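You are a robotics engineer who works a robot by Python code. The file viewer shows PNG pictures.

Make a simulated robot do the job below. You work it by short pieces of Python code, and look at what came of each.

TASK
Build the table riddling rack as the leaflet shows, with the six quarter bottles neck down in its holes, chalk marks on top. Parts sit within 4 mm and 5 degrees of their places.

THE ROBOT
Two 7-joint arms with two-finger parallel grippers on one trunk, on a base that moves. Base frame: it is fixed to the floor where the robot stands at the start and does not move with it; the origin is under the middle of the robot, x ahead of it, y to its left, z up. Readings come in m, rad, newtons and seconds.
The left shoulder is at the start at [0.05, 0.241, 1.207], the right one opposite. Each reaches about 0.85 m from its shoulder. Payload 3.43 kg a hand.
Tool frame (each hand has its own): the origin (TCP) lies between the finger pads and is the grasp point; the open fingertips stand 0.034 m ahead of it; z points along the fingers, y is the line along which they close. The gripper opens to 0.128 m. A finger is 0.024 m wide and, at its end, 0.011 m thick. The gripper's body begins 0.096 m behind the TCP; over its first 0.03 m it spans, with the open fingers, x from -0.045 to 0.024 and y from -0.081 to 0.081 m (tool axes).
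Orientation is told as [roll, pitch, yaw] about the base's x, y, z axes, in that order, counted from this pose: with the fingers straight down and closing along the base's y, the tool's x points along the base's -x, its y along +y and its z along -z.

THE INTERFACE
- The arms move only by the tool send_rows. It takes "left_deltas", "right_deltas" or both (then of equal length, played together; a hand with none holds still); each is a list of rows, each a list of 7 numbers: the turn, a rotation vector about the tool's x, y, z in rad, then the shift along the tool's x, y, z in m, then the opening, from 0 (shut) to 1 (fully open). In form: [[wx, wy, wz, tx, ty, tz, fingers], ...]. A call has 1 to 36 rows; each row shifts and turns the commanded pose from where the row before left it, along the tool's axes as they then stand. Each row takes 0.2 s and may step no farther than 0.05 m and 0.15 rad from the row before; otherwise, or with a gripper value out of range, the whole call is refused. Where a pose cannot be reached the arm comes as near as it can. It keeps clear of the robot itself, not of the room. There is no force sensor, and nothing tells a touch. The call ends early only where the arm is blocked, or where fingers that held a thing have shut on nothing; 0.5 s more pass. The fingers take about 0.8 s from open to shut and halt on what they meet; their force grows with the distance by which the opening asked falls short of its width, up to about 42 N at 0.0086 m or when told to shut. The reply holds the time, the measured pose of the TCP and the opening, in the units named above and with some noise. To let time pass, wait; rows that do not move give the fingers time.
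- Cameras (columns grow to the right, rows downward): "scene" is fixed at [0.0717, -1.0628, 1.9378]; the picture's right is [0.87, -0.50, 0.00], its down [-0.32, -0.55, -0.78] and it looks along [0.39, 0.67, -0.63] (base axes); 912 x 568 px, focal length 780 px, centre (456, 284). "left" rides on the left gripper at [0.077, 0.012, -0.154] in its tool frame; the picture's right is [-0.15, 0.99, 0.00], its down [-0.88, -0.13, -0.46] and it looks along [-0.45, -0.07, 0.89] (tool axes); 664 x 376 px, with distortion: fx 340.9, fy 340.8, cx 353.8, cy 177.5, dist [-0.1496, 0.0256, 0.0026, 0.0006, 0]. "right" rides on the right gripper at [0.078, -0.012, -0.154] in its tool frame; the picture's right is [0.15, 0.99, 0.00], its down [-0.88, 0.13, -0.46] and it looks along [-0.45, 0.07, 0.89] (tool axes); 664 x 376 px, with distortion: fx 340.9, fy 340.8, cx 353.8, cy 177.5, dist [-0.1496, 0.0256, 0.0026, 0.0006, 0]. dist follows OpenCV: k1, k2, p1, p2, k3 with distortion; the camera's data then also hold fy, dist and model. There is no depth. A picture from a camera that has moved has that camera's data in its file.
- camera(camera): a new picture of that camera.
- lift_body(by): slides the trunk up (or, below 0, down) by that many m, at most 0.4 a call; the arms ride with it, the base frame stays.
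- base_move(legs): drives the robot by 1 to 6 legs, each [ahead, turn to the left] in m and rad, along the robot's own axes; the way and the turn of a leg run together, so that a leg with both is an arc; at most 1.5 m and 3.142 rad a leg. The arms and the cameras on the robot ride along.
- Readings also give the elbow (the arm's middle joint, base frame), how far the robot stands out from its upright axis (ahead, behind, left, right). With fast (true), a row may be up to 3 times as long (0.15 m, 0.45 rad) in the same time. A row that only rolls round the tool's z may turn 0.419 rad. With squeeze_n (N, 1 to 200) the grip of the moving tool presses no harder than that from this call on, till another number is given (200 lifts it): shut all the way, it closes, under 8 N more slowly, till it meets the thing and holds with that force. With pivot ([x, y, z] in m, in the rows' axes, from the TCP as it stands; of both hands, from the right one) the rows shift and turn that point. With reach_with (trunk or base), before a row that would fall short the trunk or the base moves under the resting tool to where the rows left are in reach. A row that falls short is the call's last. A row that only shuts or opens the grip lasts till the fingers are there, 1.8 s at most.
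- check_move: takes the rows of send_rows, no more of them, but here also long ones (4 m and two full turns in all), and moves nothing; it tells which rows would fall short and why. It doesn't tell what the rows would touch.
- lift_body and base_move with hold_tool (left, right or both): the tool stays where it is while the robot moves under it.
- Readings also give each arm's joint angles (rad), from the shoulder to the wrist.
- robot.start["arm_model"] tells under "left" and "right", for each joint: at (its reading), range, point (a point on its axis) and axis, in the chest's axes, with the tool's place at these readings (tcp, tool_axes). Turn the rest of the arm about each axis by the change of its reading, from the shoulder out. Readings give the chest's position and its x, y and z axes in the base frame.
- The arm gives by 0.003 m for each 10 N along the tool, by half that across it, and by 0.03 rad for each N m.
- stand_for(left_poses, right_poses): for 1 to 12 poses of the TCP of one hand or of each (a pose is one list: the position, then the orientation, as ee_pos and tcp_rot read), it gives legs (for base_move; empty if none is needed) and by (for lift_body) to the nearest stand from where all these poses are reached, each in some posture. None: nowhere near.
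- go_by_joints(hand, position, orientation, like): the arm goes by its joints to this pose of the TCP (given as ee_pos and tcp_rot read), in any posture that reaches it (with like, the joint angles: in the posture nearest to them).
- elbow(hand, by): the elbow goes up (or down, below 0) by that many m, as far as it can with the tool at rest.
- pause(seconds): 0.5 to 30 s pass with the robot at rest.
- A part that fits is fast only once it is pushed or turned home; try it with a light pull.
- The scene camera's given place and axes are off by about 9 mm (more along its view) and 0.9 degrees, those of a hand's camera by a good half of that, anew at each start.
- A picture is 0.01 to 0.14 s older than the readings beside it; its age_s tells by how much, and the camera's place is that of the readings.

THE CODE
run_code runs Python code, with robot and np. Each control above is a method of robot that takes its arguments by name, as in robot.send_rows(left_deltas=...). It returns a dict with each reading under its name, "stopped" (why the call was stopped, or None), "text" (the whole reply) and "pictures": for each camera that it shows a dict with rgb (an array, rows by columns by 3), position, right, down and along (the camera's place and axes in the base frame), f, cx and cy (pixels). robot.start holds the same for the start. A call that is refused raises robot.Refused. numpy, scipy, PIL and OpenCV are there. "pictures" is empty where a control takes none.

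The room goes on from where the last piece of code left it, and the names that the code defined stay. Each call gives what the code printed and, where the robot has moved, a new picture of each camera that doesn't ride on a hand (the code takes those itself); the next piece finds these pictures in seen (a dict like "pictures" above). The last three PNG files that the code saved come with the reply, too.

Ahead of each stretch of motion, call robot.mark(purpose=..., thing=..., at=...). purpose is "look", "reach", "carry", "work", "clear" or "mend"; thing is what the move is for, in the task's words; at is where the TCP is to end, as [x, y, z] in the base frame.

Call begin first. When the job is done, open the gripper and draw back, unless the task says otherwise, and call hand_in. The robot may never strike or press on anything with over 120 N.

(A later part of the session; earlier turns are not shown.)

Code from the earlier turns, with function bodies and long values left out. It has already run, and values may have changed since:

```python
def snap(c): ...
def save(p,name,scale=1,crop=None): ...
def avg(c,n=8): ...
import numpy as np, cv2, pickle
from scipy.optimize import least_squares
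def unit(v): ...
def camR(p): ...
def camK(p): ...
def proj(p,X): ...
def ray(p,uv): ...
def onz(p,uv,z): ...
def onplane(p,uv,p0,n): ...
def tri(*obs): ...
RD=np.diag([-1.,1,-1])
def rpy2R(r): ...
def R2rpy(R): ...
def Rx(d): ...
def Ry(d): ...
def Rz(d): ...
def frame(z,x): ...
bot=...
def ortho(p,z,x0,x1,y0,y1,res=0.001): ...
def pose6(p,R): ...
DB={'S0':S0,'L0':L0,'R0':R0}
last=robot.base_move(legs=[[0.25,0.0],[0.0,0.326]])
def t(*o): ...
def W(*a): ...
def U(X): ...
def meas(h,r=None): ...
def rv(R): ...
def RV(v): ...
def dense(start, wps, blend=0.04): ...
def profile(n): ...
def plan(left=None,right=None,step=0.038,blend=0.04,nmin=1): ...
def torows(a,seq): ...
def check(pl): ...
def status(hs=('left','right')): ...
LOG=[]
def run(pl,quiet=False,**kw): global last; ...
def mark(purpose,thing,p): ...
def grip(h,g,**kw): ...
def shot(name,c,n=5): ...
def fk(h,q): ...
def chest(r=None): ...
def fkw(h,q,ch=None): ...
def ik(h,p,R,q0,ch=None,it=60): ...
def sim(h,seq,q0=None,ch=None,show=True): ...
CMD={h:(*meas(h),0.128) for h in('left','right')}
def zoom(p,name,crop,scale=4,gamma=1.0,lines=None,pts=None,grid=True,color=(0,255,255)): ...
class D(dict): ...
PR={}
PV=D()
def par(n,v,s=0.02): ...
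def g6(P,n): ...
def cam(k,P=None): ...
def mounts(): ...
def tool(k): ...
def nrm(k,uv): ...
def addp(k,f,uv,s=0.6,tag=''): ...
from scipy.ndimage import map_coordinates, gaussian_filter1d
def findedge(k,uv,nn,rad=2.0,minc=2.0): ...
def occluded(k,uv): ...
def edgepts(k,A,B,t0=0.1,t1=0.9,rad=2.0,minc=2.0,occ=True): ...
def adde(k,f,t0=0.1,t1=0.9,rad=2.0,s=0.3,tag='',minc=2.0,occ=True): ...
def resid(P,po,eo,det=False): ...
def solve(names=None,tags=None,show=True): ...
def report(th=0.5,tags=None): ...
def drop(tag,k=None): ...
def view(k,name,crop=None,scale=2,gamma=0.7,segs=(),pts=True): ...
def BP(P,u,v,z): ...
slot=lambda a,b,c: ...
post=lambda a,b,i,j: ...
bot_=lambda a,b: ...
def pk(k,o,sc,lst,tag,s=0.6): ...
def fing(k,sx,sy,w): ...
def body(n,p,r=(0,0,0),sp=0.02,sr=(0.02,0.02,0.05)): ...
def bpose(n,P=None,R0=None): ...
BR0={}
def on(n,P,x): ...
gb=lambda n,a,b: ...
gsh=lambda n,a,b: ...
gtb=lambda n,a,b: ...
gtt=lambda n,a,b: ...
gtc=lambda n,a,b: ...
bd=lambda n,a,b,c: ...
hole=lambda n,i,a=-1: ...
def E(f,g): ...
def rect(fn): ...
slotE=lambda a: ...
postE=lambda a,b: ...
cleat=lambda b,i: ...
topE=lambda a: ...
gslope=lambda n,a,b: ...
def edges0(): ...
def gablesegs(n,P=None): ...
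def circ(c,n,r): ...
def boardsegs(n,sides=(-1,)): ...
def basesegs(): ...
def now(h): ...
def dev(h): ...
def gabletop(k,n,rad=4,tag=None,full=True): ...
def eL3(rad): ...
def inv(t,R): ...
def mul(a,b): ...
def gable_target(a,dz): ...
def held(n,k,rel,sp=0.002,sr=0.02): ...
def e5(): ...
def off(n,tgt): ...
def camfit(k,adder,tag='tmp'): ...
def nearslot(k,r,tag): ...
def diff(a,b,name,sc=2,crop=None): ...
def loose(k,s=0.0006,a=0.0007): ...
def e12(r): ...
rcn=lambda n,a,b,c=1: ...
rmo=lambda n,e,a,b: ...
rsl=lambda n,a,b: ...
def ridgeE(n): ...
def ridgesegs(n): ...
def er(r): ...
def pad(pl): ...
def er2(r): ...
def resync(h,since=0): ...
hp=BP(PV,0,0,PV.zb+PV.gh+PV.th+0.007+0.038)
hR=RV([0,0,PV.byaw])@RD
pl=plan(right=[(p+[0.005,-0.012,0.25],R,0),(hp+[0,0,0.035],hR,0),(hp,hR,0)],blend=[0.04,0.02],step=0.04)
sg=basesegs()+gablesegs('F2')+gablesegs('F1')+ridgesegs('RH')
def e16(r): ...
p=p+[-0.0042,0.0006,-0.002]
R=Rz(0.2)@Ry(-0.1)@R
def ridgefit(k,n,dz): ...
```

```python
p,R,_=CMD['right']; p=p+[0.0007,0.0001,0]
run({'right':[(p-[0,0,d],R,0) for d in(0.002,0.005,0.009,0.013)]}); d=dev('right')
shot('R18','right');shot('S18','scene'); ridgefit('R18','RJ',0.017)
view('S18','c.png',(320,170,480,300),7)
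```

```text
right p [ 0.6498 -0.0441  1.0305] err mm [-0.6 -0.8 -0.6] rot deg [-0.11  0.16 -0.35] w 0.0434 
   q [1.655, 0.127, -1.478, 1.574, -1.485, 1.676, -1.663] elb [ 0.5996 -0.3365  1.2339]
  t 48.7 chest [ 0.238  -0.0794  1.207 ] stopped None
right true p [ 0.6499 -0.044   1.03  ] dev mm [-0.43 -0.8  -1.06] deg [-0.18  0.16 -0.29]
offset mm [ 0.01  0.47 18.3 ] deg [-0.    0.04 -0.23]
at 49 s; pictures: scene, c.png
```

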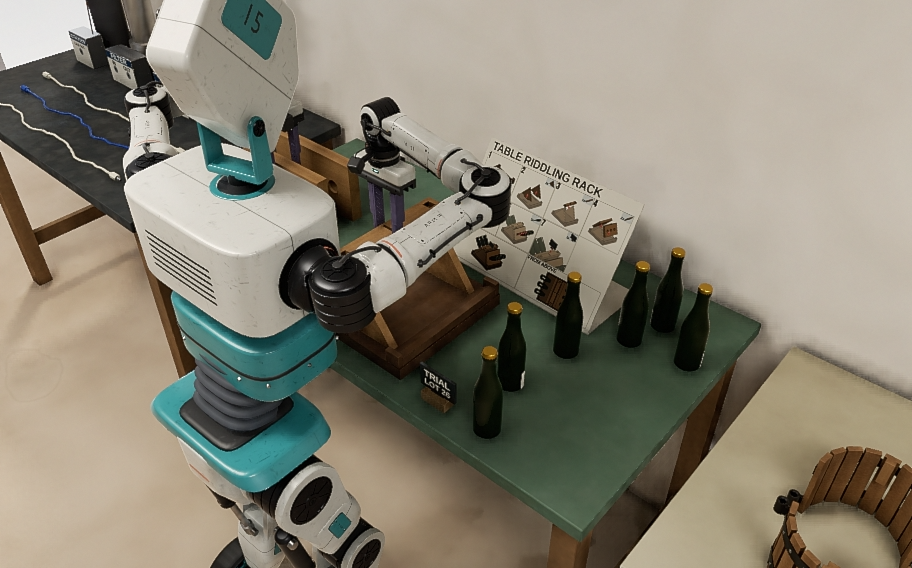

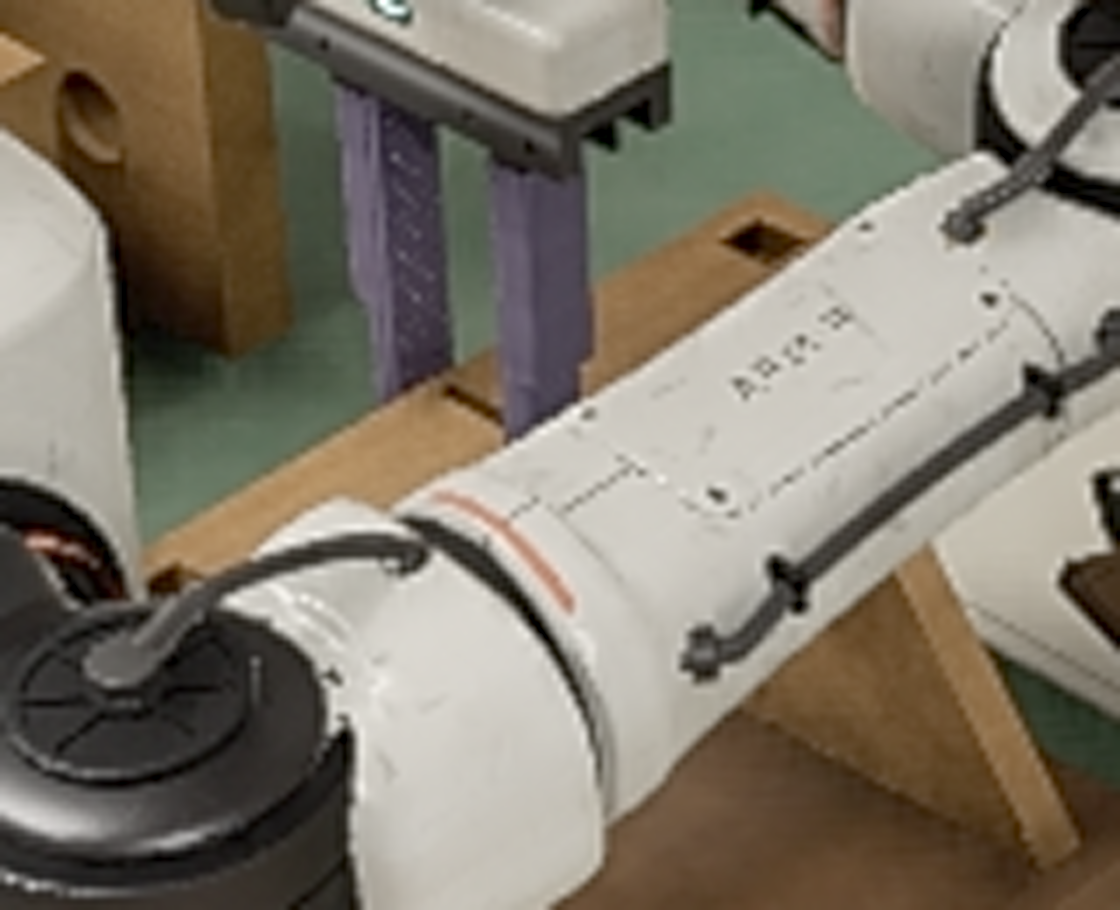

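```python
p,R,_=CMD['right']
mark('work','ridge bar of the riddling rack',p-[0,0,0.018])
run({'right':[(p-[0,0,d],R,0) for d in(0.004,0.010,0.016,0.021,0.025,0.027)]}); d=dev('right')
shot('R19','right');shot('S19','scene'); ridgefit('R19','RK',0.0)
view('S19','c.png',(320,170,480,300),7); diff('R18','R19','d.png')
```

```text
right p [ 0.6508 -0.0435  1.014 ] err mm [ 0.5 -0.3  9.9] rot deg [-0.23  0.05 -0.35] w 0.0434 
   q [1.627, 0.124, -1.503, 1.571, -1.515, 1.649, -1.67] elb [ 0.598  -0.3372  1.2242]
  t 50.0 chest [ 0.2356 -0.0815  1.2078] stopped None
right true p [ 0.6512 -0.0439  1.0141] dev mm [ 0.88 -0.74 10.04] deg [-0.1   0.02 -0.17]
offset mm [-0.91  0.48  0.57] deg [-0.01  0.08 -0.11]
at 50 s; pictures: scene, c.png, d.png
```

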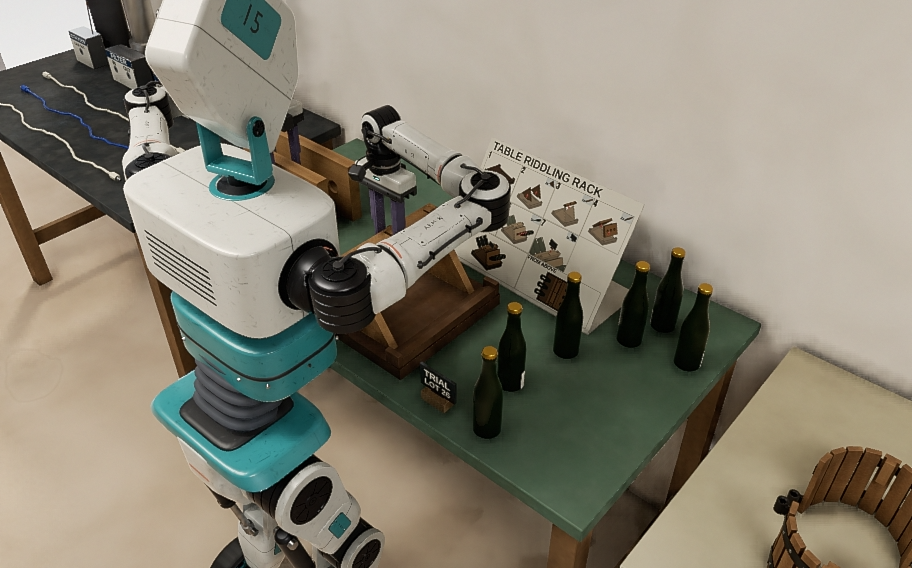

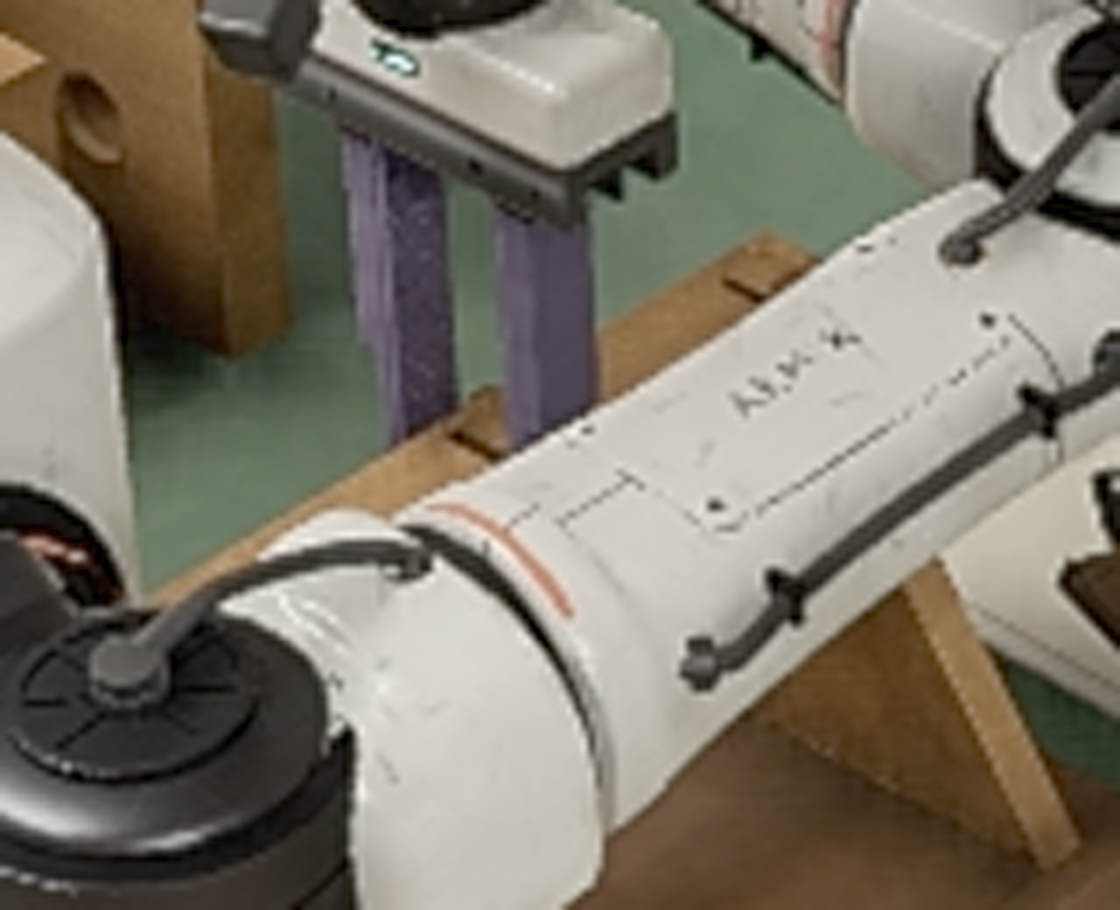

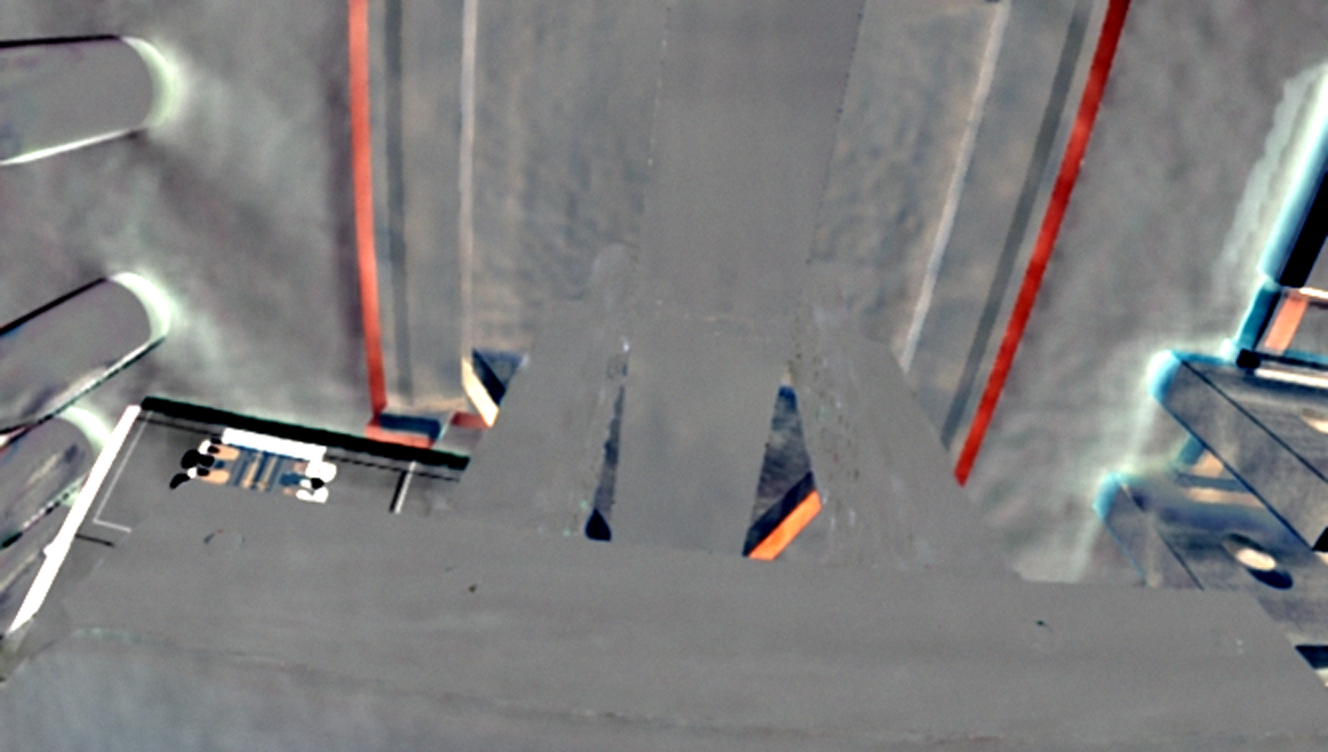

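```python
zoom(DB['S19'],'a.png',(460,290,540,445),7,0.55)
zoom(DB['S19'],'b.png',(545,240,720,380),7,0.55)
zoom(DB['R2'],'c.png',(0,0,260,200),5,0.6)
```

```text
at 50 s; pictures: a.png, b.png, c.png
```

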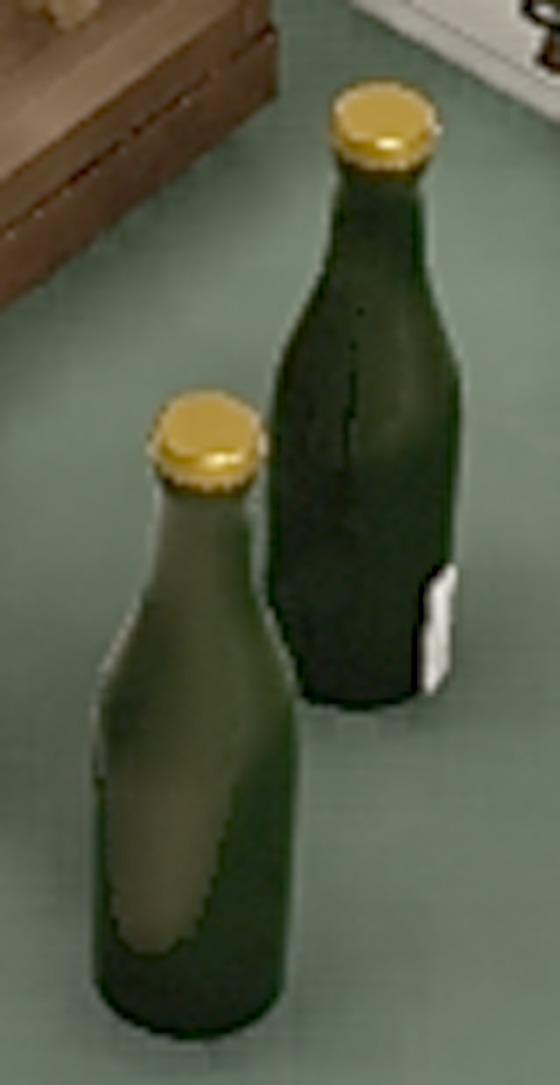

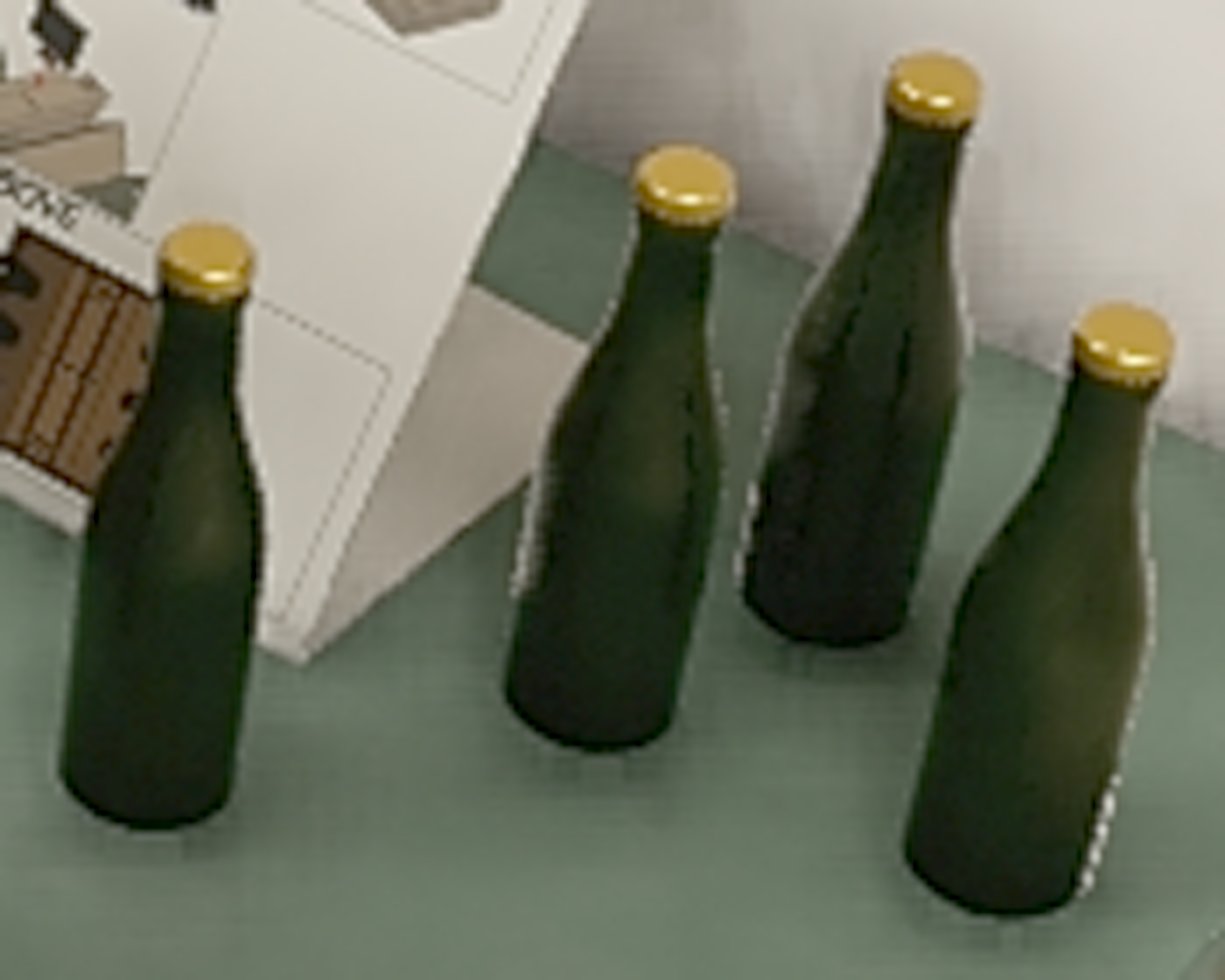

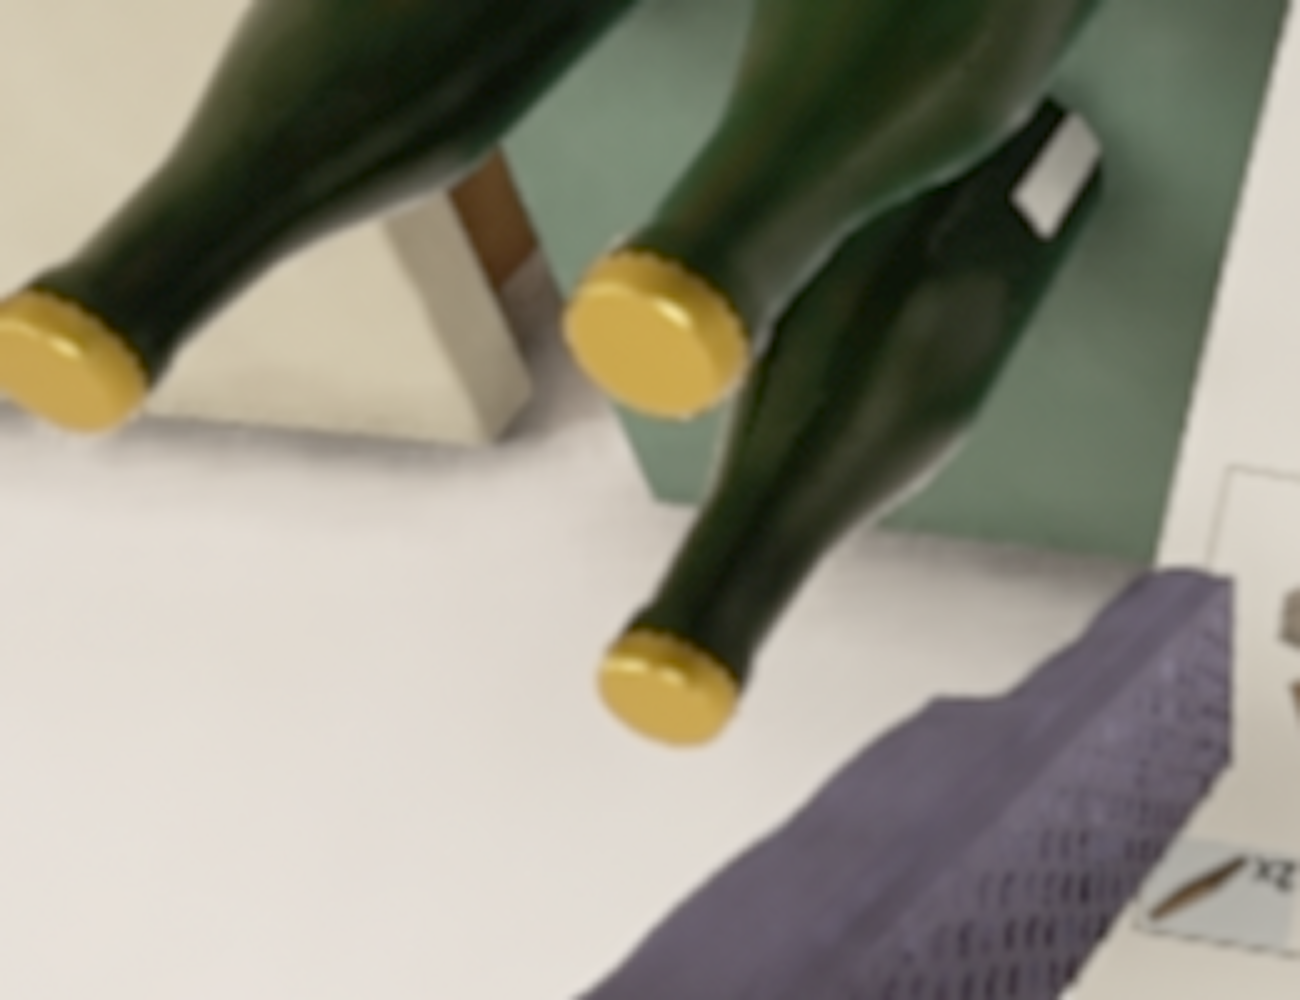

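```python
lib4=r'''
HS=np.array([0,.003,.09,.105,.12,.135,.15,.165,.186,.190,.196,.200,.2025])
RS=np.array([.0255,.0285,.0285,.0275,.0245,.0195,.0152,.0132,.0122,.0138,.0145,.0138,.012])
def sdf2(r,h,RS_=None,HS_=None):
    RS_=RS if RS_ is None else RS_; HS_=HS if HS_ is None else HS_
    V=np.c_[np.r_[-.05,RS_,-.05],np.r_[HS_[0],HS_,HS_[-1]]]; A=V[:-1];Dv=V[1:]-A
    Q=np.stack([r,h],-1)[...,None,:]-A; t=np.clip((Q*Dv).sum(-1)/(Dv*Dv).sum(-1),0,1)
    d=np.linalg.norm(Q-t[...,None]*Dv,axis=-1).min(-1)
    return np.where((h>HS_[0])&(h<HS_[-1])&(r<np.interp(h,HS_,RS_)),-d,d)
def raydist(c,N,b,n,RS_=None,HS_=None,geth=False):
    d=N@c['R'].T; d/=np.linalg.norm(d,axis=1)[:,None]; o=c['position']
    t0=d@(b+n*.1-o); w=.11
    for _ in range(3):
        ts=t0[:,None]+np.linspace(-w,w,23); X=o+d[:,None]*ts[...,None]-b; h=X@n; r=np.linalg.norm(X-h[...,None]*n,axis=-1)
        s=sdf2(r,h,RS_,HS_); i=s.argmin(1); j=np.arange(len(i)); t0=ts[j,i]; w/=9
    e=s[j,i]/t0*c['f']
    return (e,h[j,i]) if geth else e
def bmask(k,b,n,sc=4,c=None):
    c=c or cam(k); m=np.zeros((c['rgb'].shape[0]*sc,c['rgb'].shape[1]*sc),np.uint8); prev=None
    for h in np.unique(np.r_[HS,np.arange(0,.1,.015)]):
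        X=circ(b+n*h,n,np.interp(h,HS,RS)); cc=(X-c['position'])@c['R']
        if (cc[:,2]<0.01).any() or (np.hypot(cc[:,0],cc[:,1])>2.2*cc[:,2]).any(): prev=None; continue
        uv=np.round((proj(c,X)*sc-.5)*16).astype(np.int32)
        if prev is not None: cv2.fillConvexPoly(m,cv2.convexHull(np.r_[prev,uv]),1,8,4)
        prev=uv
    return m
def bcont(k,b,n,sc=4):
    cs,_=cv2.findContours(bmask(k,b,n,sc),cv2.RETR_EXTERNAL,cv2.CHAIN_APPROX_NONE)
    if not cs: return np.zeros((0,2))
    return gaussian_filter1d((max(cs,key=len)[:,0]+.5)/sc,3,axis=0,mode='wrap')
def bedges(k,b,n,rad=2.5,others=(),minc=3,every=12):
    C=bcont(k,b,n)
    if len(C)<20: return np.zeros((0,2))
    d=np.roll(C,-4,0)-np.roll(C,4,0); d/=np.linalg.norm(d,axis=1)[:,None]+1e-9; uv=C[::every]; nn=np.c_[-d[:,1],d[:,0]][::every]
    ok=~occluded(k,uv)
    for ob,on_ in others:
        m=cv2.dilate(bmask(k,ob,on_,1),np.ones((9,9),np.uint8)); ok&=m[uv[:,1].astype(int),uv[:,0].astype(int)]==0
    return findedge(k,uv[ok],nn[ok],rad,minc).reshape(-1,2)
def surf(k,uv,b,n,R=None):
    c=cam(k); R=R or RS[1]+.0003; d=nrm(k,uv)@c['R'].T; o=c['position']-b
    dp=d-np.outer(d@n,n); op=o-(o@n)*n; A=(dp*dp).sum(1);B=dp@op;C=op@op-R*R; dd=B*B-A*C
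    t=(-B-np.sqrt(np.maximum(dd,0)))/A; return o+d*t[:,None]
'''
open('lib4.py','w').write(lib4); exec(lib4)
Z=np.array([0,0,1.])
BOT={k:np.r_[onz(cam('S0'),(440+t_[0]/4,230+t_[1]/4),1.002)[:2],PV.zt] for k,(t_,b) in bot.items()}
vw={'b1':['S19','R15'],'b2':['S19','R1','R5','R14','R15','R16'],'b3':['S19','R1','R16','R5'],'b4':['S19','R2','R5'],'b5':['S19','R2'],'b6':['S19','R2','R5']}
for rad in(3,2,1.5):
    ob=[(k,nm,bedges(k,BOT[nm],Z,rad,[(BOT[o],Z) for o in BOT if o!=nm])) for nm in BOT for k in vw[nm]]
    ob=[(cam(k),nm,nrm(k,e),k,e) for k,nm,e in ob if len(e)]
    def unpack(x):
        R_=RS.copy();R_[0]+=x[12];R_[1:3]+=x[13];R_[3:]+=x[14:24];H_=HS.copy();H_[-5:]+=x[24]
        return {nm:BOT[nm]+[x[2*i],x[2*i+1],0] for i,nm in enumerate(BOT)},R_,H_
    def F(x):
        B,R_,H_=unpack(x*1e-3); return np.r_[np.concatenate([raydist(c,N,B[nm],Z,R_,H_) for c,nm,N,_,_ in ob]),x[12:]*.3]
    r=least_squares(F,np.zeros(25)+1e-3,loss='soft_l1',f_scale=.5,max_nfev=8,diff_step=None,x_scale=1.0,jac=lambda x:np.stack([(F(x+.03*np.eye(25)[i])-f0)/.03 for f0 in[F(x)] for i in range(25)],1))
    BOT,RS,HS=unpack(r.x*1e-3)
print(BOT);print(np.c_[HS,RS].T)
for c,nm,N,k,e in ob:
    d=raydist(c,N,BOT[nm],Z); print(k,nm,len(d),d.mean().round(2),d.std().round(2),end=' | ')
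def az(k,uv,nm):
    X=surf(k,uv,BOT[nm],Z); return np.degrees(np.arctan2(X[:,1],X[:,0])).round(1),X[:,2].round(4)
print();print('b2',az('R14',np.array([(1372,131),(1492,160),(1485,225),(1367,180)])/2.4,'b2'))
print('b1',az('R15',np.array([(1187,50),(1272,56),(1318,96)])/2.4,'b1'))
print('b5',az('R2',np.array([(1073,108),(1011,194),(1047,242),(1103,152)])/5,'b5'))
print('b6',az('S19',np.array([(545+1090/7,240+840/7),(545+1105/7,240+840/7)]),'b6'))
zoom(DB['R2'],'c.png',(0,0,260,200),5,0.6,[bcont('R2',BOT[n],Z) for n in('b4','b5','b6')])
zoom(DB['S19'],'b.png',(460,240,720,445),5,0.6,[bcont('S19',BOT[n],Z) for n in BOT])
```

```text
{'b1': array([ 0.5081, -0.4291,  0.8003]), 'b2': array([ 0.6313, -0.3897,  0.8003]), 'b3': array([ 0.7799, -0.4223,  0.8003]), 'b4': array([ 0.8983, -0.5049,  0.8003]), 'b5': array([ 0.9837, -0.5365,  0.8003]), 'b6': array([ 0.9131, -0.6324,  0.8003])}
[[0.     0.003  0.09   0.105  0.12   0.135  0.15   0.165  0.1861 0.1901 0.1961 0.2001 0.2026]
 [0.0252 0.0269 0.0269 0.0272 0.0243 0.0194 0.015  0.013  0.0121 0.0137 0.0144 0.0138 0.0121]]
S19 b1 47 -0.26 0.35 | R15 b1 57 0.23 1.02 | S19 b2 47 -0.34 0.51 | R1 b2 80 -0.24 0.47 | R5 b2 74 -0.12 0.62 | R14 b2 59 0.36 0.58 | R15 b2 70 -0.1 0.48 | R16 b2 65 -0.17 0.2 | S19 b3 66 -0.38 0.48 | R1 b3 30 -0.44 0.47 | R16 b3 28 -0.34 0.47 | R5 b3 18 -0.92 0.18 | S19 b4 49 -0.53 0.48 | R2 b4 31 -0.03 0.86 | R5 b4 37 -0.19 0.77 | S19 b5 49 -0.35 0.59 | R2 b5 60 -0.42 0.38 | S19 b6 60 -0.48 0.34 | R2 b6 34 -0.5 0.41 | R5 b6 35 -0.78 0.34 | 
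b2 (array([-93.6, -94. , -66.6, -68.3]), array([0.0023, 0.0441, 0.0438, 0.0012]))
b1 (array([-43.1, -44.5, -16. ]), array([0.0017, 0.0432, 0.0401]))
b5 (array([129.9, 131.2,  98.9,  99.6]), array([0.0026, 0.0458, 0.0447, 0.0016]))
b6 (array([-94.1, -72.9]), array([0.0289, 0.0216]))
at 50 s; pictures: c.png, b.png
```

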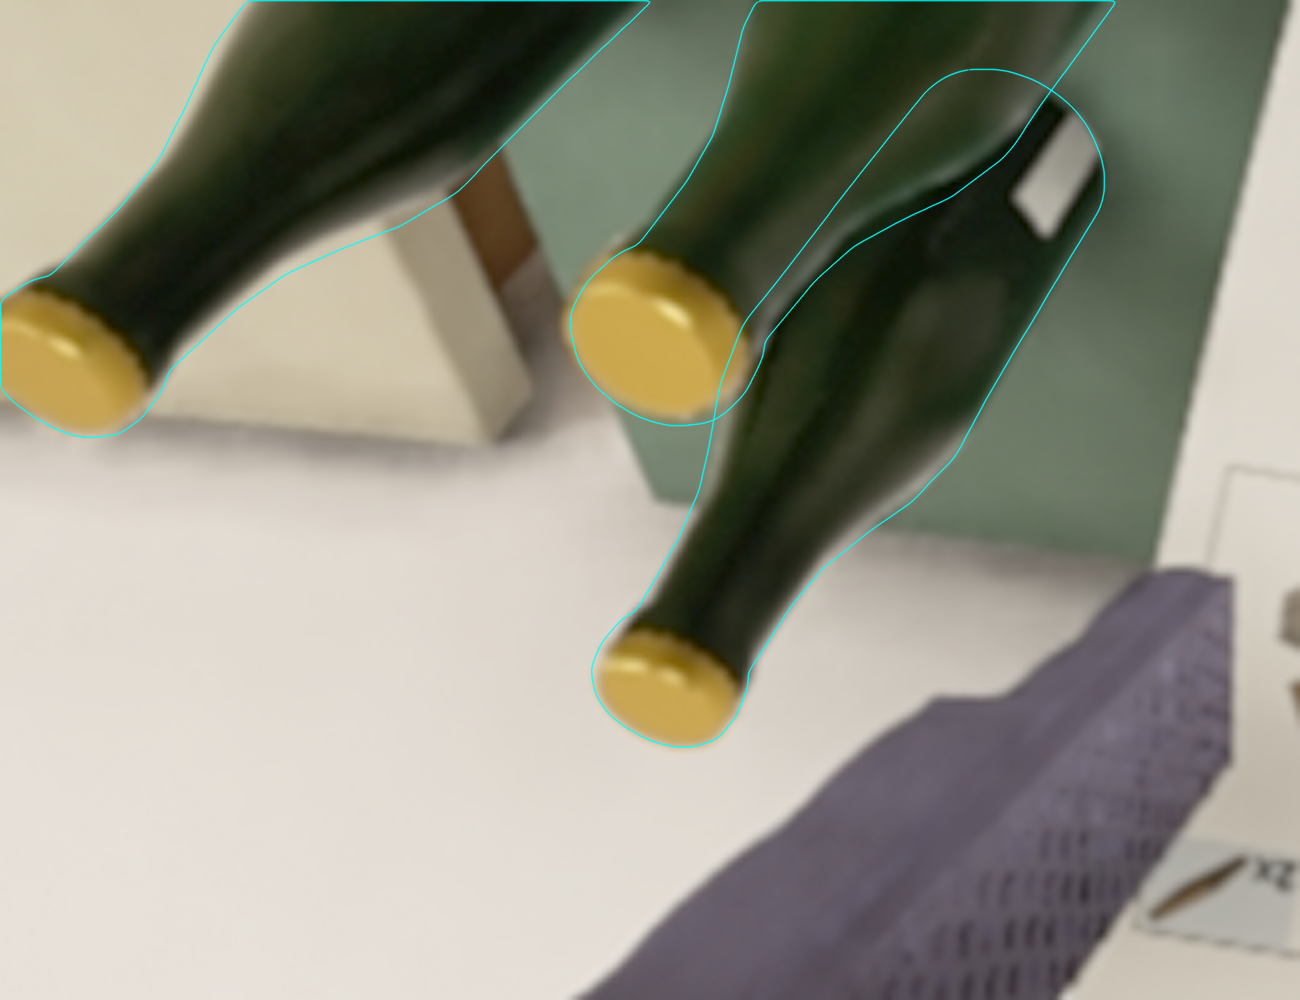

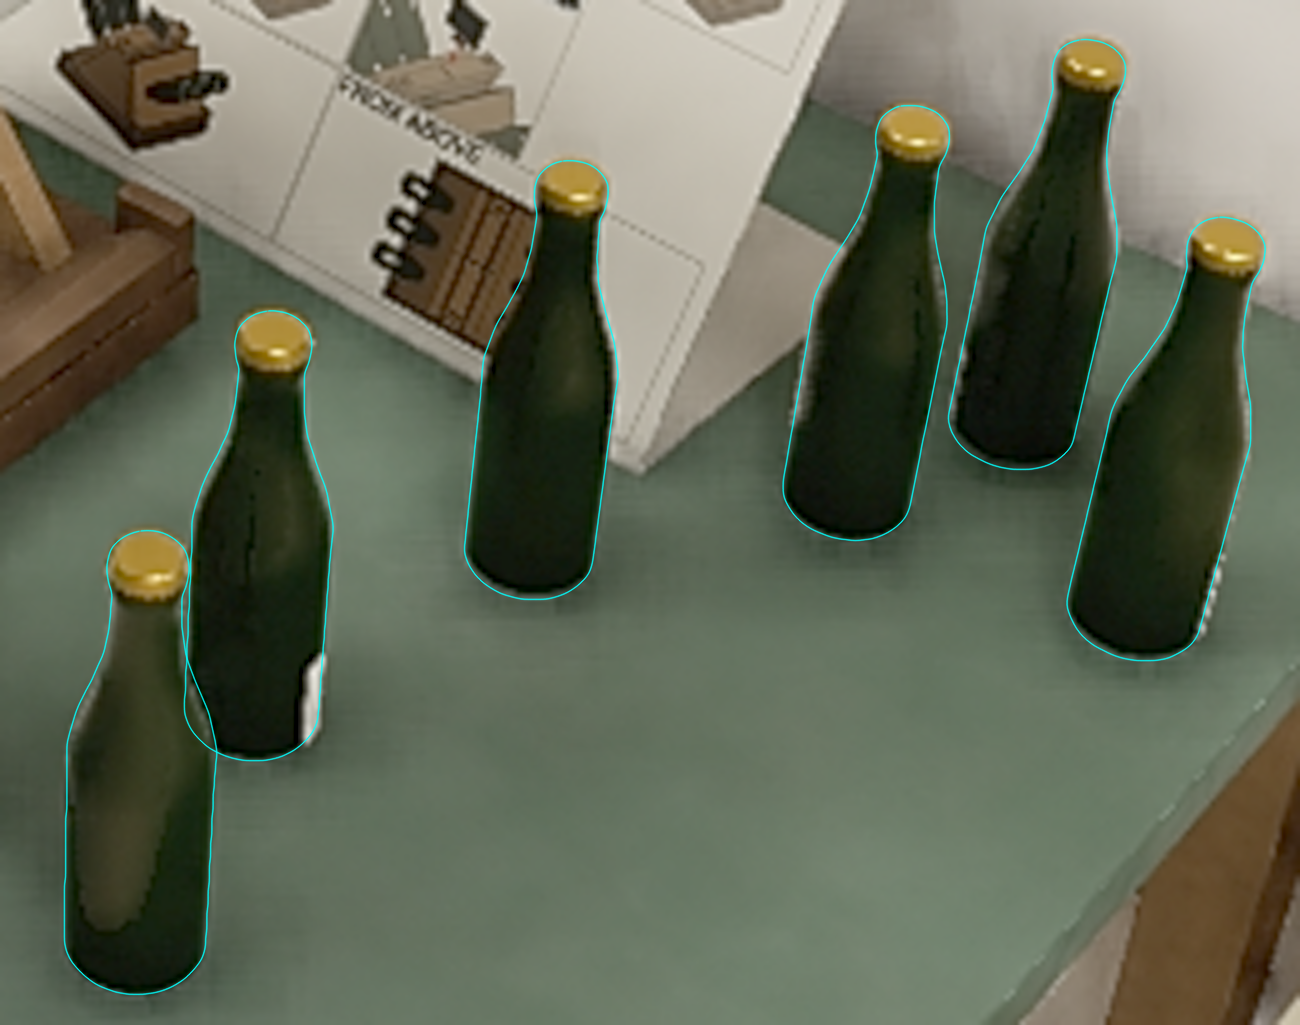

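```python
lib5=r'''
def sbox(c,h,R=np.eye(3)):
    c=np.array(c,float);h=np.array(h,float)
    def f(X):
        q=np.abs((X-c)@R)-h; return np.linalg.norm(np.maximum(q,0),axis=1)+np.minimum(q.max(1),0)
    return f
def sprism(c,R,hx,poly):
    V=np.array(poly,float);Dv=np.roll(V,-1,0)-V
    def f(X):
        x=(X-c)@R; Q=x[:,None,1:]-V; t=np.clip((Q*Dv).sum(-1)/(Dv*Dv).sum(-1),0,1); d=np.linalg.norm(Q-t[...,None]*Dv,axis=-1).min(1)
        cr=Dv[:,0]*Q[...,1]-Dv[:,1]*Q[...,0]; d=np.where((cr>0).all(1)|(cr<0).all(1),-d,d); q=np.c_[d,np.abs(x[:,0])-hx]
        return np.linalg.norm(np.maximum(q,0),axis=1)+np.minimum(q.max(1),0)
    return f
def sbottle(b,n):
    def f(X):
        h=(X-b)@n; return sdf2(np.linalg.norm(X-b-np.outer(h,n),axis=1),h)
    return f
def boxpts(lo,hi,d=0.012):
    g=np.meshgrid(*[np.linspace(a,b,max(2,int(abs(b-a)/d)+2)) for a,b in zip(lo,hi)],indexing='ij'); X=np.stack([x.ravel() for x in g],1)
    return X[(np.isclose(X,lo)|np.isclose(X,hi)).any(1)]
_a=np.linspace(0,2*np.pi,16,endpoint=False)
def ringpts(zs,rs): return np.concatenate([np.c_[r*np.cos(_a),r*np.sin(_a),np.full(16,z)] for z,r in zip(zs,rs)])
_F=np.r_[boxpts((-.012,0,0),(.012,.012,.034),.006),boxpts((-.015,0,-.096),(.015,.019,-.001),.008)]
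_B=boxpts((-.045,-.081,-.15),(.024,.081,-.096),.015); _Wr=ringpts(np.arange(-.28,-.149,.02),[.046]*9)
def handpts(h,w):
    y=.015 if h=='left' else -.013
    return dict(fing=np.r_[_F+[0,w/2,0],(_F+[0,w/2,0])*[1,-1,1]],body=_B,wrist=_Wr,cam=boxpts((.045,y-.022,-.20),(.108,y+.022,-.138),.02))
def bottlepts():
    z=np.r_[np.arange(0,.19,.015),.196,.2026]; return ringpts(z,np.interp(z,HS,RS))
def sarm(h,q,w,ch=None,fing=True):
    p,R,pts,_=fkw(h,q,ch); y=.015 if h=='left' else -.013
    bs=[sbox(p+R@[-.0105,0,-.123],(.0345,.081,.027),R),sbox(p+R@[.0765,y,-.169],(.0315,.022,.031),R)]
    if fing:
        for s in(-1,1): bs+=[sbox(p+R@[0,s*(w/2+.006),.017],(.012,.006,.017),R),sbox(p+R@[0,s*(w/2+.0095),-.048],(.015,.0095,.048),R)]
    caps=[(p+R@[0,0,-.19],pts[5],.048),(pts[5],pts[3],.045),(pts[3],pts[1],.06)]
    def f(X):
        d=[b(X) for b in bs]
        for a,b,r in caps:
            t=np.clip((X-a)@(b-a)/((b-a)@(b-a)),0,1); d.append(np.linalg.norm(X-a-np.outer(t,b-a),axis=1)-r)
        return np.min(d,0)
    return f
ENV={}
def clear(pl,held={},skip=(),wmin={},thr=0.03,q0={},ch=None,start={},show=True,sub=2):
    res={}; Q={}; SQ={}
    for h in('left','right'):
        a=start.get(h,CMD[h]); sq=[]
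        for b in pl.get(h,[a]*len(next(iter(pl.values())))):
            sq+=[(a[0]+(b[0]-a[0])*t,a[1]@RV(rv(a[1].T@b[1])*t),a[2]+(b[2]-a[2])*t) for t in np.arange(1,sub+1)/sub]; a=b
        SQ[h]=sq; Q[h]=sim(h,sq,q0.get(h),ch,show and h in pl)
    for h in pl:
        o='left' if h=='right' else 'right'
        for i,(p,R,w) in enumerate(SQ[h]):
            parts={k:(v@R.T+p,0) for k,v in handpts(h,max(w,wmin.get(h,0))).items()}
            if h in held: parts['held']=(held[h]@R.T+p,0)
            J=fkw(h,Q[h][i],ch)[2]; parts['fore']=(np.linspace(J[5],J[3],12),.045); parts['upper']=(np.linspace(J[3],J[1],8)[:5],.065)
            env=dict(ENV); env['other']=sarm(o,Q[o][i],max(SQ[o][i][2],wmin.get(o,0)),ch)
            X=np.concatenate([v[0] for v in parts.values()]); rr=np.concatenate([np.full(len(v[0]),v[1]) for v in parts.values()]); ix=np.cumsum([0]+[len(v[0]) for v in parts.values()])[:-1]
            for en,f in env.items():
                if en in skip: continue
                for pn,d in zip(parts,np.minimum.reduceat(f(X)-rr,ix)):
                    if d<res.get((h,pn,en),(thr,0))[0]: res[(h,pn,en)]=(d,(i+1)/sub)
    if show: print('  clear:','; '.join('%s.%s-%s %.0fmm@%g'%(k[0][0],k[1],k[2],v[0]*1e3,v[1]) for k,v in sorted(res.items(),key=lambda kv:kv[1][0])),'| rows',len(SQ['left'])//sub)
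    return {h:Q[h][-1] for h in Q},res
'''
open('lib5.py','w').write(lib5); exec(lib5)
RBASE=RV([0,0,PV.byaw]); OB=BP(PV,0,0,PV.zb)
ENV['table']=sbox((.775,-.05,.78),(.345,.64,.02))
ENV['wall']=sbox((1.22,0,1),(.1,2,1))
ENV['base']=sbox(OB-[0,0,.015],(.16,.175,.015),RBASE)
for b in(-1,1):
    ENV['cleat%d'%b]=sprism(OB,RBASE,.147,[(b*.1254,0),(b*.155,.021),(b*.172,.021),(b*.172,0)])
    ENV['gable%d'%b]=sprism(BP(PV,b*PV.su,0,PV.zb),RBASE,.009,[(-.125,0),(.125,0),(.0232,.145),(-.0232,.145)])
    for a in(-1,1): ENV['post%d%d'%(a,b)]=sbox(BP(PV,a*.1534,b*.154,.845),(.0065,.018,.0155),RBASE)
ENV['ridge']=sbox(OB+[0,0,.155],(.145,.022,.010),RBASE)
for b in(-1,1): ENV['tenon%d'%b]=sbox(BP(PV,b*PV.su,0,PV.zb+.16),(.009,.01,.012),RBASE)
def sboard(t,R): return sbox(t+R@[0,0,.08],(.016,.145,.08),R)
for n in('B1','B2'): ENV[n]=sboard(*bpose(n))
ENV['holder']=sbox((.70,.415,.818),(.19,.105,.018))
for n in BOT: ENV[n]=sbottle(BOT[n],Z)
cS=cam('S0'); bl=onz(cS,(440+42/5,130+622/5),0.803); br=onz(cS,(440+735/5,130+1020/5),0.803); print(bl,br)
ey=unit(bl-br); RL=np.c_[np.cross(ey,Z),ey,Z]; tr=onplane(cS,(440+1020/5,130+372/5),br,ey); lt=(tr-br)@RL; print(lt)
ENV['leaflet']=sprism((bl+br)/2,np.c_[ey,RL[:,0],Z],np.linalg.norm(bl-br)/2,[(0,0),(lt[0],lt[2]),(lt[0]+.005,0)])
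ENV['slate']=sbox((.49,-.322,.85),(.014,.04,.05))
c_,C_=chest(); ENV['chest']=sbox(c_+C_@[0,0,-.1],(.135,.17,.2),C_); ENV['head']=sbox(c_+C_@[.02,0,.35],(.14,.13,.2),C_)
# board paths
def boardpose(side,phi,dz=0,ds=0):
    R=RBASE@Rx(side*(35-phi))@Rz(-90*side); dd=.032*np.sin(np.radians(phi))
    c=OB+RBASE@[0,side*(.125-.574*dd+ds),.819*dd+dz]; return c-R@[.016,0,0],R
shot('L20','left')
BT=mul(inv(*bpose('B1')),(CMD['left'][0],CMD['left'][1])); print(BT)
BPT=(boxpts((-.016,-.145,0),(.016,.145,.16),.012)-BT[0])@BT[1]
def ingrasp(b,head,inc,top,h=0.088):
    a=np.array([np.cos(np.radians(head)),np.sin(np.radians(head)),0]); i=np.radians(inc)
    return b+[0,0,h],frame(a*np.sin(i)-Z*np.cos(i),a*(1 if top else -1))
p,R,_=CMD['right']
g6p,g6R=ingrasp(BOT['b6'],-12,50,True)
pre6=(g6p-g6R[:,2]*0.10,g6R,0.095)
plr=plan(right=[(p+[0,0,0.075],R,0.075),([0.70,-0.35,1.10],Ry(-15)@Rz(-90)@RD,0.085),(pre6[0]+[-0.04,0.015,0.14],g6R,0.095),pre6],blend=[0.03,0.1,0.06],step=0.042)
qq,_=clear(plr,wmin={'right':0.075}); print(check(plr))
p,R,_=CMD['left']
hv=mul(boardpose(-1,10,0.03),BT)
w1=(p+[0,0,0.07],R,0)
w2=(np.array([0.64,0.27,1.14]),Rx(-12)@Rz(40)@R,0)
w3=(np.array([0.65,0.12,1.185]),Rx(-8)@hv[1],0)
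w4=(np.array([hv[0][0],-0.085,1.185]),hv[1],0)
pll=plan(left=[w1,w2,w3,w4,(hv[0]+[0,0,0.04],hv[1],0),(*hv,0)],blend=[.03,.08,.08,.05,.02],step=0.036)
clear(pll,held={'left':BPT},skip=['B1'],wmin={'left':.032},q0=qq,start={'right':pre6}); print(check(pll))
```

```text
[ 0.8756 -0.0109  0.803 ] [ 0.8529 -0.4276  0.803 ]
[ 0.1509 -0.      0.2605]
(array([0.0001, 0.0004, 0.1569]), array([[-0.0022,  1.    ,  0.0014],
       [ 1.    ,  0.0022, -0.0026],
       [-0.0027,  0.0014, -1.    ]]))
right maxerr 0.0001 q [ 1.34  1.35 -1.62  1.54 -2.25  0.56  0.83] margins [1.19 0.52 0.95 0.54 0.62 0.28 1.33] elb [ 0.375 -0.62   1.187]
  clear: r.fing-ridge 15mm@1; r.upper-chest 27mm@2 | rows 32
every row is in reach
left maxerr 0.0002 q [ 1.8   0.42 -1.78  1.81  1.87 -0.99  1.29] margins [0.94 0.82 0.79 0.71 0.62 0.17 1.53] elb [0.567 0.27  1.27 ]
  clear: l.held-holder -16mm@0.5; l.held-table 8mm@0.5; l.held-post1-1 10mm@28; l.held-post-1-1 10mm@28; l.fing-ridge 16mm@28; l.held-gable-1 17mm@28; l.held-gable1 17mm@28; l.held-cleat-1 26mm@28 | rows 28
left hand would fall short: row 19, 20, 21, 22, 23, 24, 25, 26 (row 19: the arm would meet the other arm; short by 0.011 m and 0.0 rad; the last pose is in reach with the trunk moved by -0.35 m; with reach_with the robot looks for a place from which the rows are in reach)
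at 50 s; pictures: scene
```

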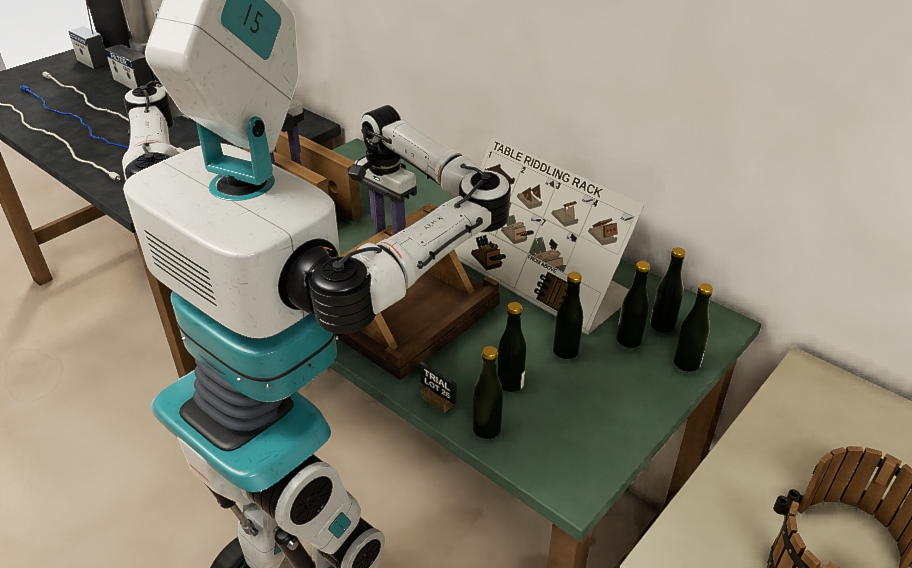

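```python
p,R,_=CMD['right']; pL,RL_,wL=CMD['left']
mark('clear','ridge bar of the riddling rack (left hand grips the board)',[p[0],p[1],1.014])
run({'right':[(np.r_[p[:2],1.011],R,0),(np.r_[p[:2],1.011],R,0.075)],'left':[(pL,RL_,wL),(pL,RL_,0)]})
assert 0.028<last['left_grip_width']<0.034
shot('L21','left'); shot('S21','scene')
p,R,_=CMD['right']
plr=plan(right=[(p+[0,0,0.068],R,0.075),([0.70,-0.35,1.10],Ry(-15)@Rz(-90)@RD,0.085),(pre6[0]+[-0.04,0.015,0.14],g6R,0.095),pre6],blend=[0.03,0.1,0.06],step=0.042)
pll=plan(left=[w1,w2,w3,w4,(hv[0]+[0,0,0.04],hv[1],0),(*hv,0)],blend=[.03,.08,.08,.05,.02],step=0.036,nmin=len(plr['right']))
pl={**plr,**pll}
clear(pl,held={'left':BPT},skip=['B1'],wmin={'left':.032}); tx=check(pl); print(tx)
diff('L20','L21','d.png')
```

```text
right p [ 0.6515 -0.0427  1.01  ] err mm [ 1.2  0.5 -1. ] rot deg [-0.17  0.16 -0.35] w 0.0746 
   q [1.623, 0.124, -1.506, 1.576, -1.518, 1.644, -1.665] elb [ 0.6007 -0.337   1.2243]
left p [0.7404 0.4157 0.9619] err mm [1.3 0.3 0.2] rot deg [-0.06  0.31  0.06] w 0.0317 
   q [1.571, 1.101, -1.599, 1.223, 1.585, -1.548, -1.464] elb [0.4415 0.4288 1.2059]
  t 50.9 chest [ 0.238  -0.0796  1.2069] stopped None
left maxerr 0.0002 q [ 1.81  0.41 -1.78  1.81  1.87 -0.99  1.3 ] margins [0.93 0.81 0.79 0.7  0.62 0.17 1.55] elb [0.57  0.271 1.271]
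right maxerr 0.0000 q [ 1.35  1.36 -1.63  1.55 -2.24  0.56  0.83] margins [1.19 0.53 0.94 0.53 0.62 0.28 1.33] elb [ 0.375 -0.619  1.187]
  clear: l.held-holder -17mm@0.5; l.held-table 8mm@0.5; l.held-post1-1 10mm@31; l.held-post-1-1 10mm@31; r.fing-ridge 15mm@0.5; l.fing-ridge 16mm@31; l.held-gable-1 17mm@31; l.held-gable1 17mm@31; l.held-cleat-1 26mm@31; r.upper-chest 27mm@2 | rows 31
every row is in reach
at 51 s; pictures: scene, d.png
```

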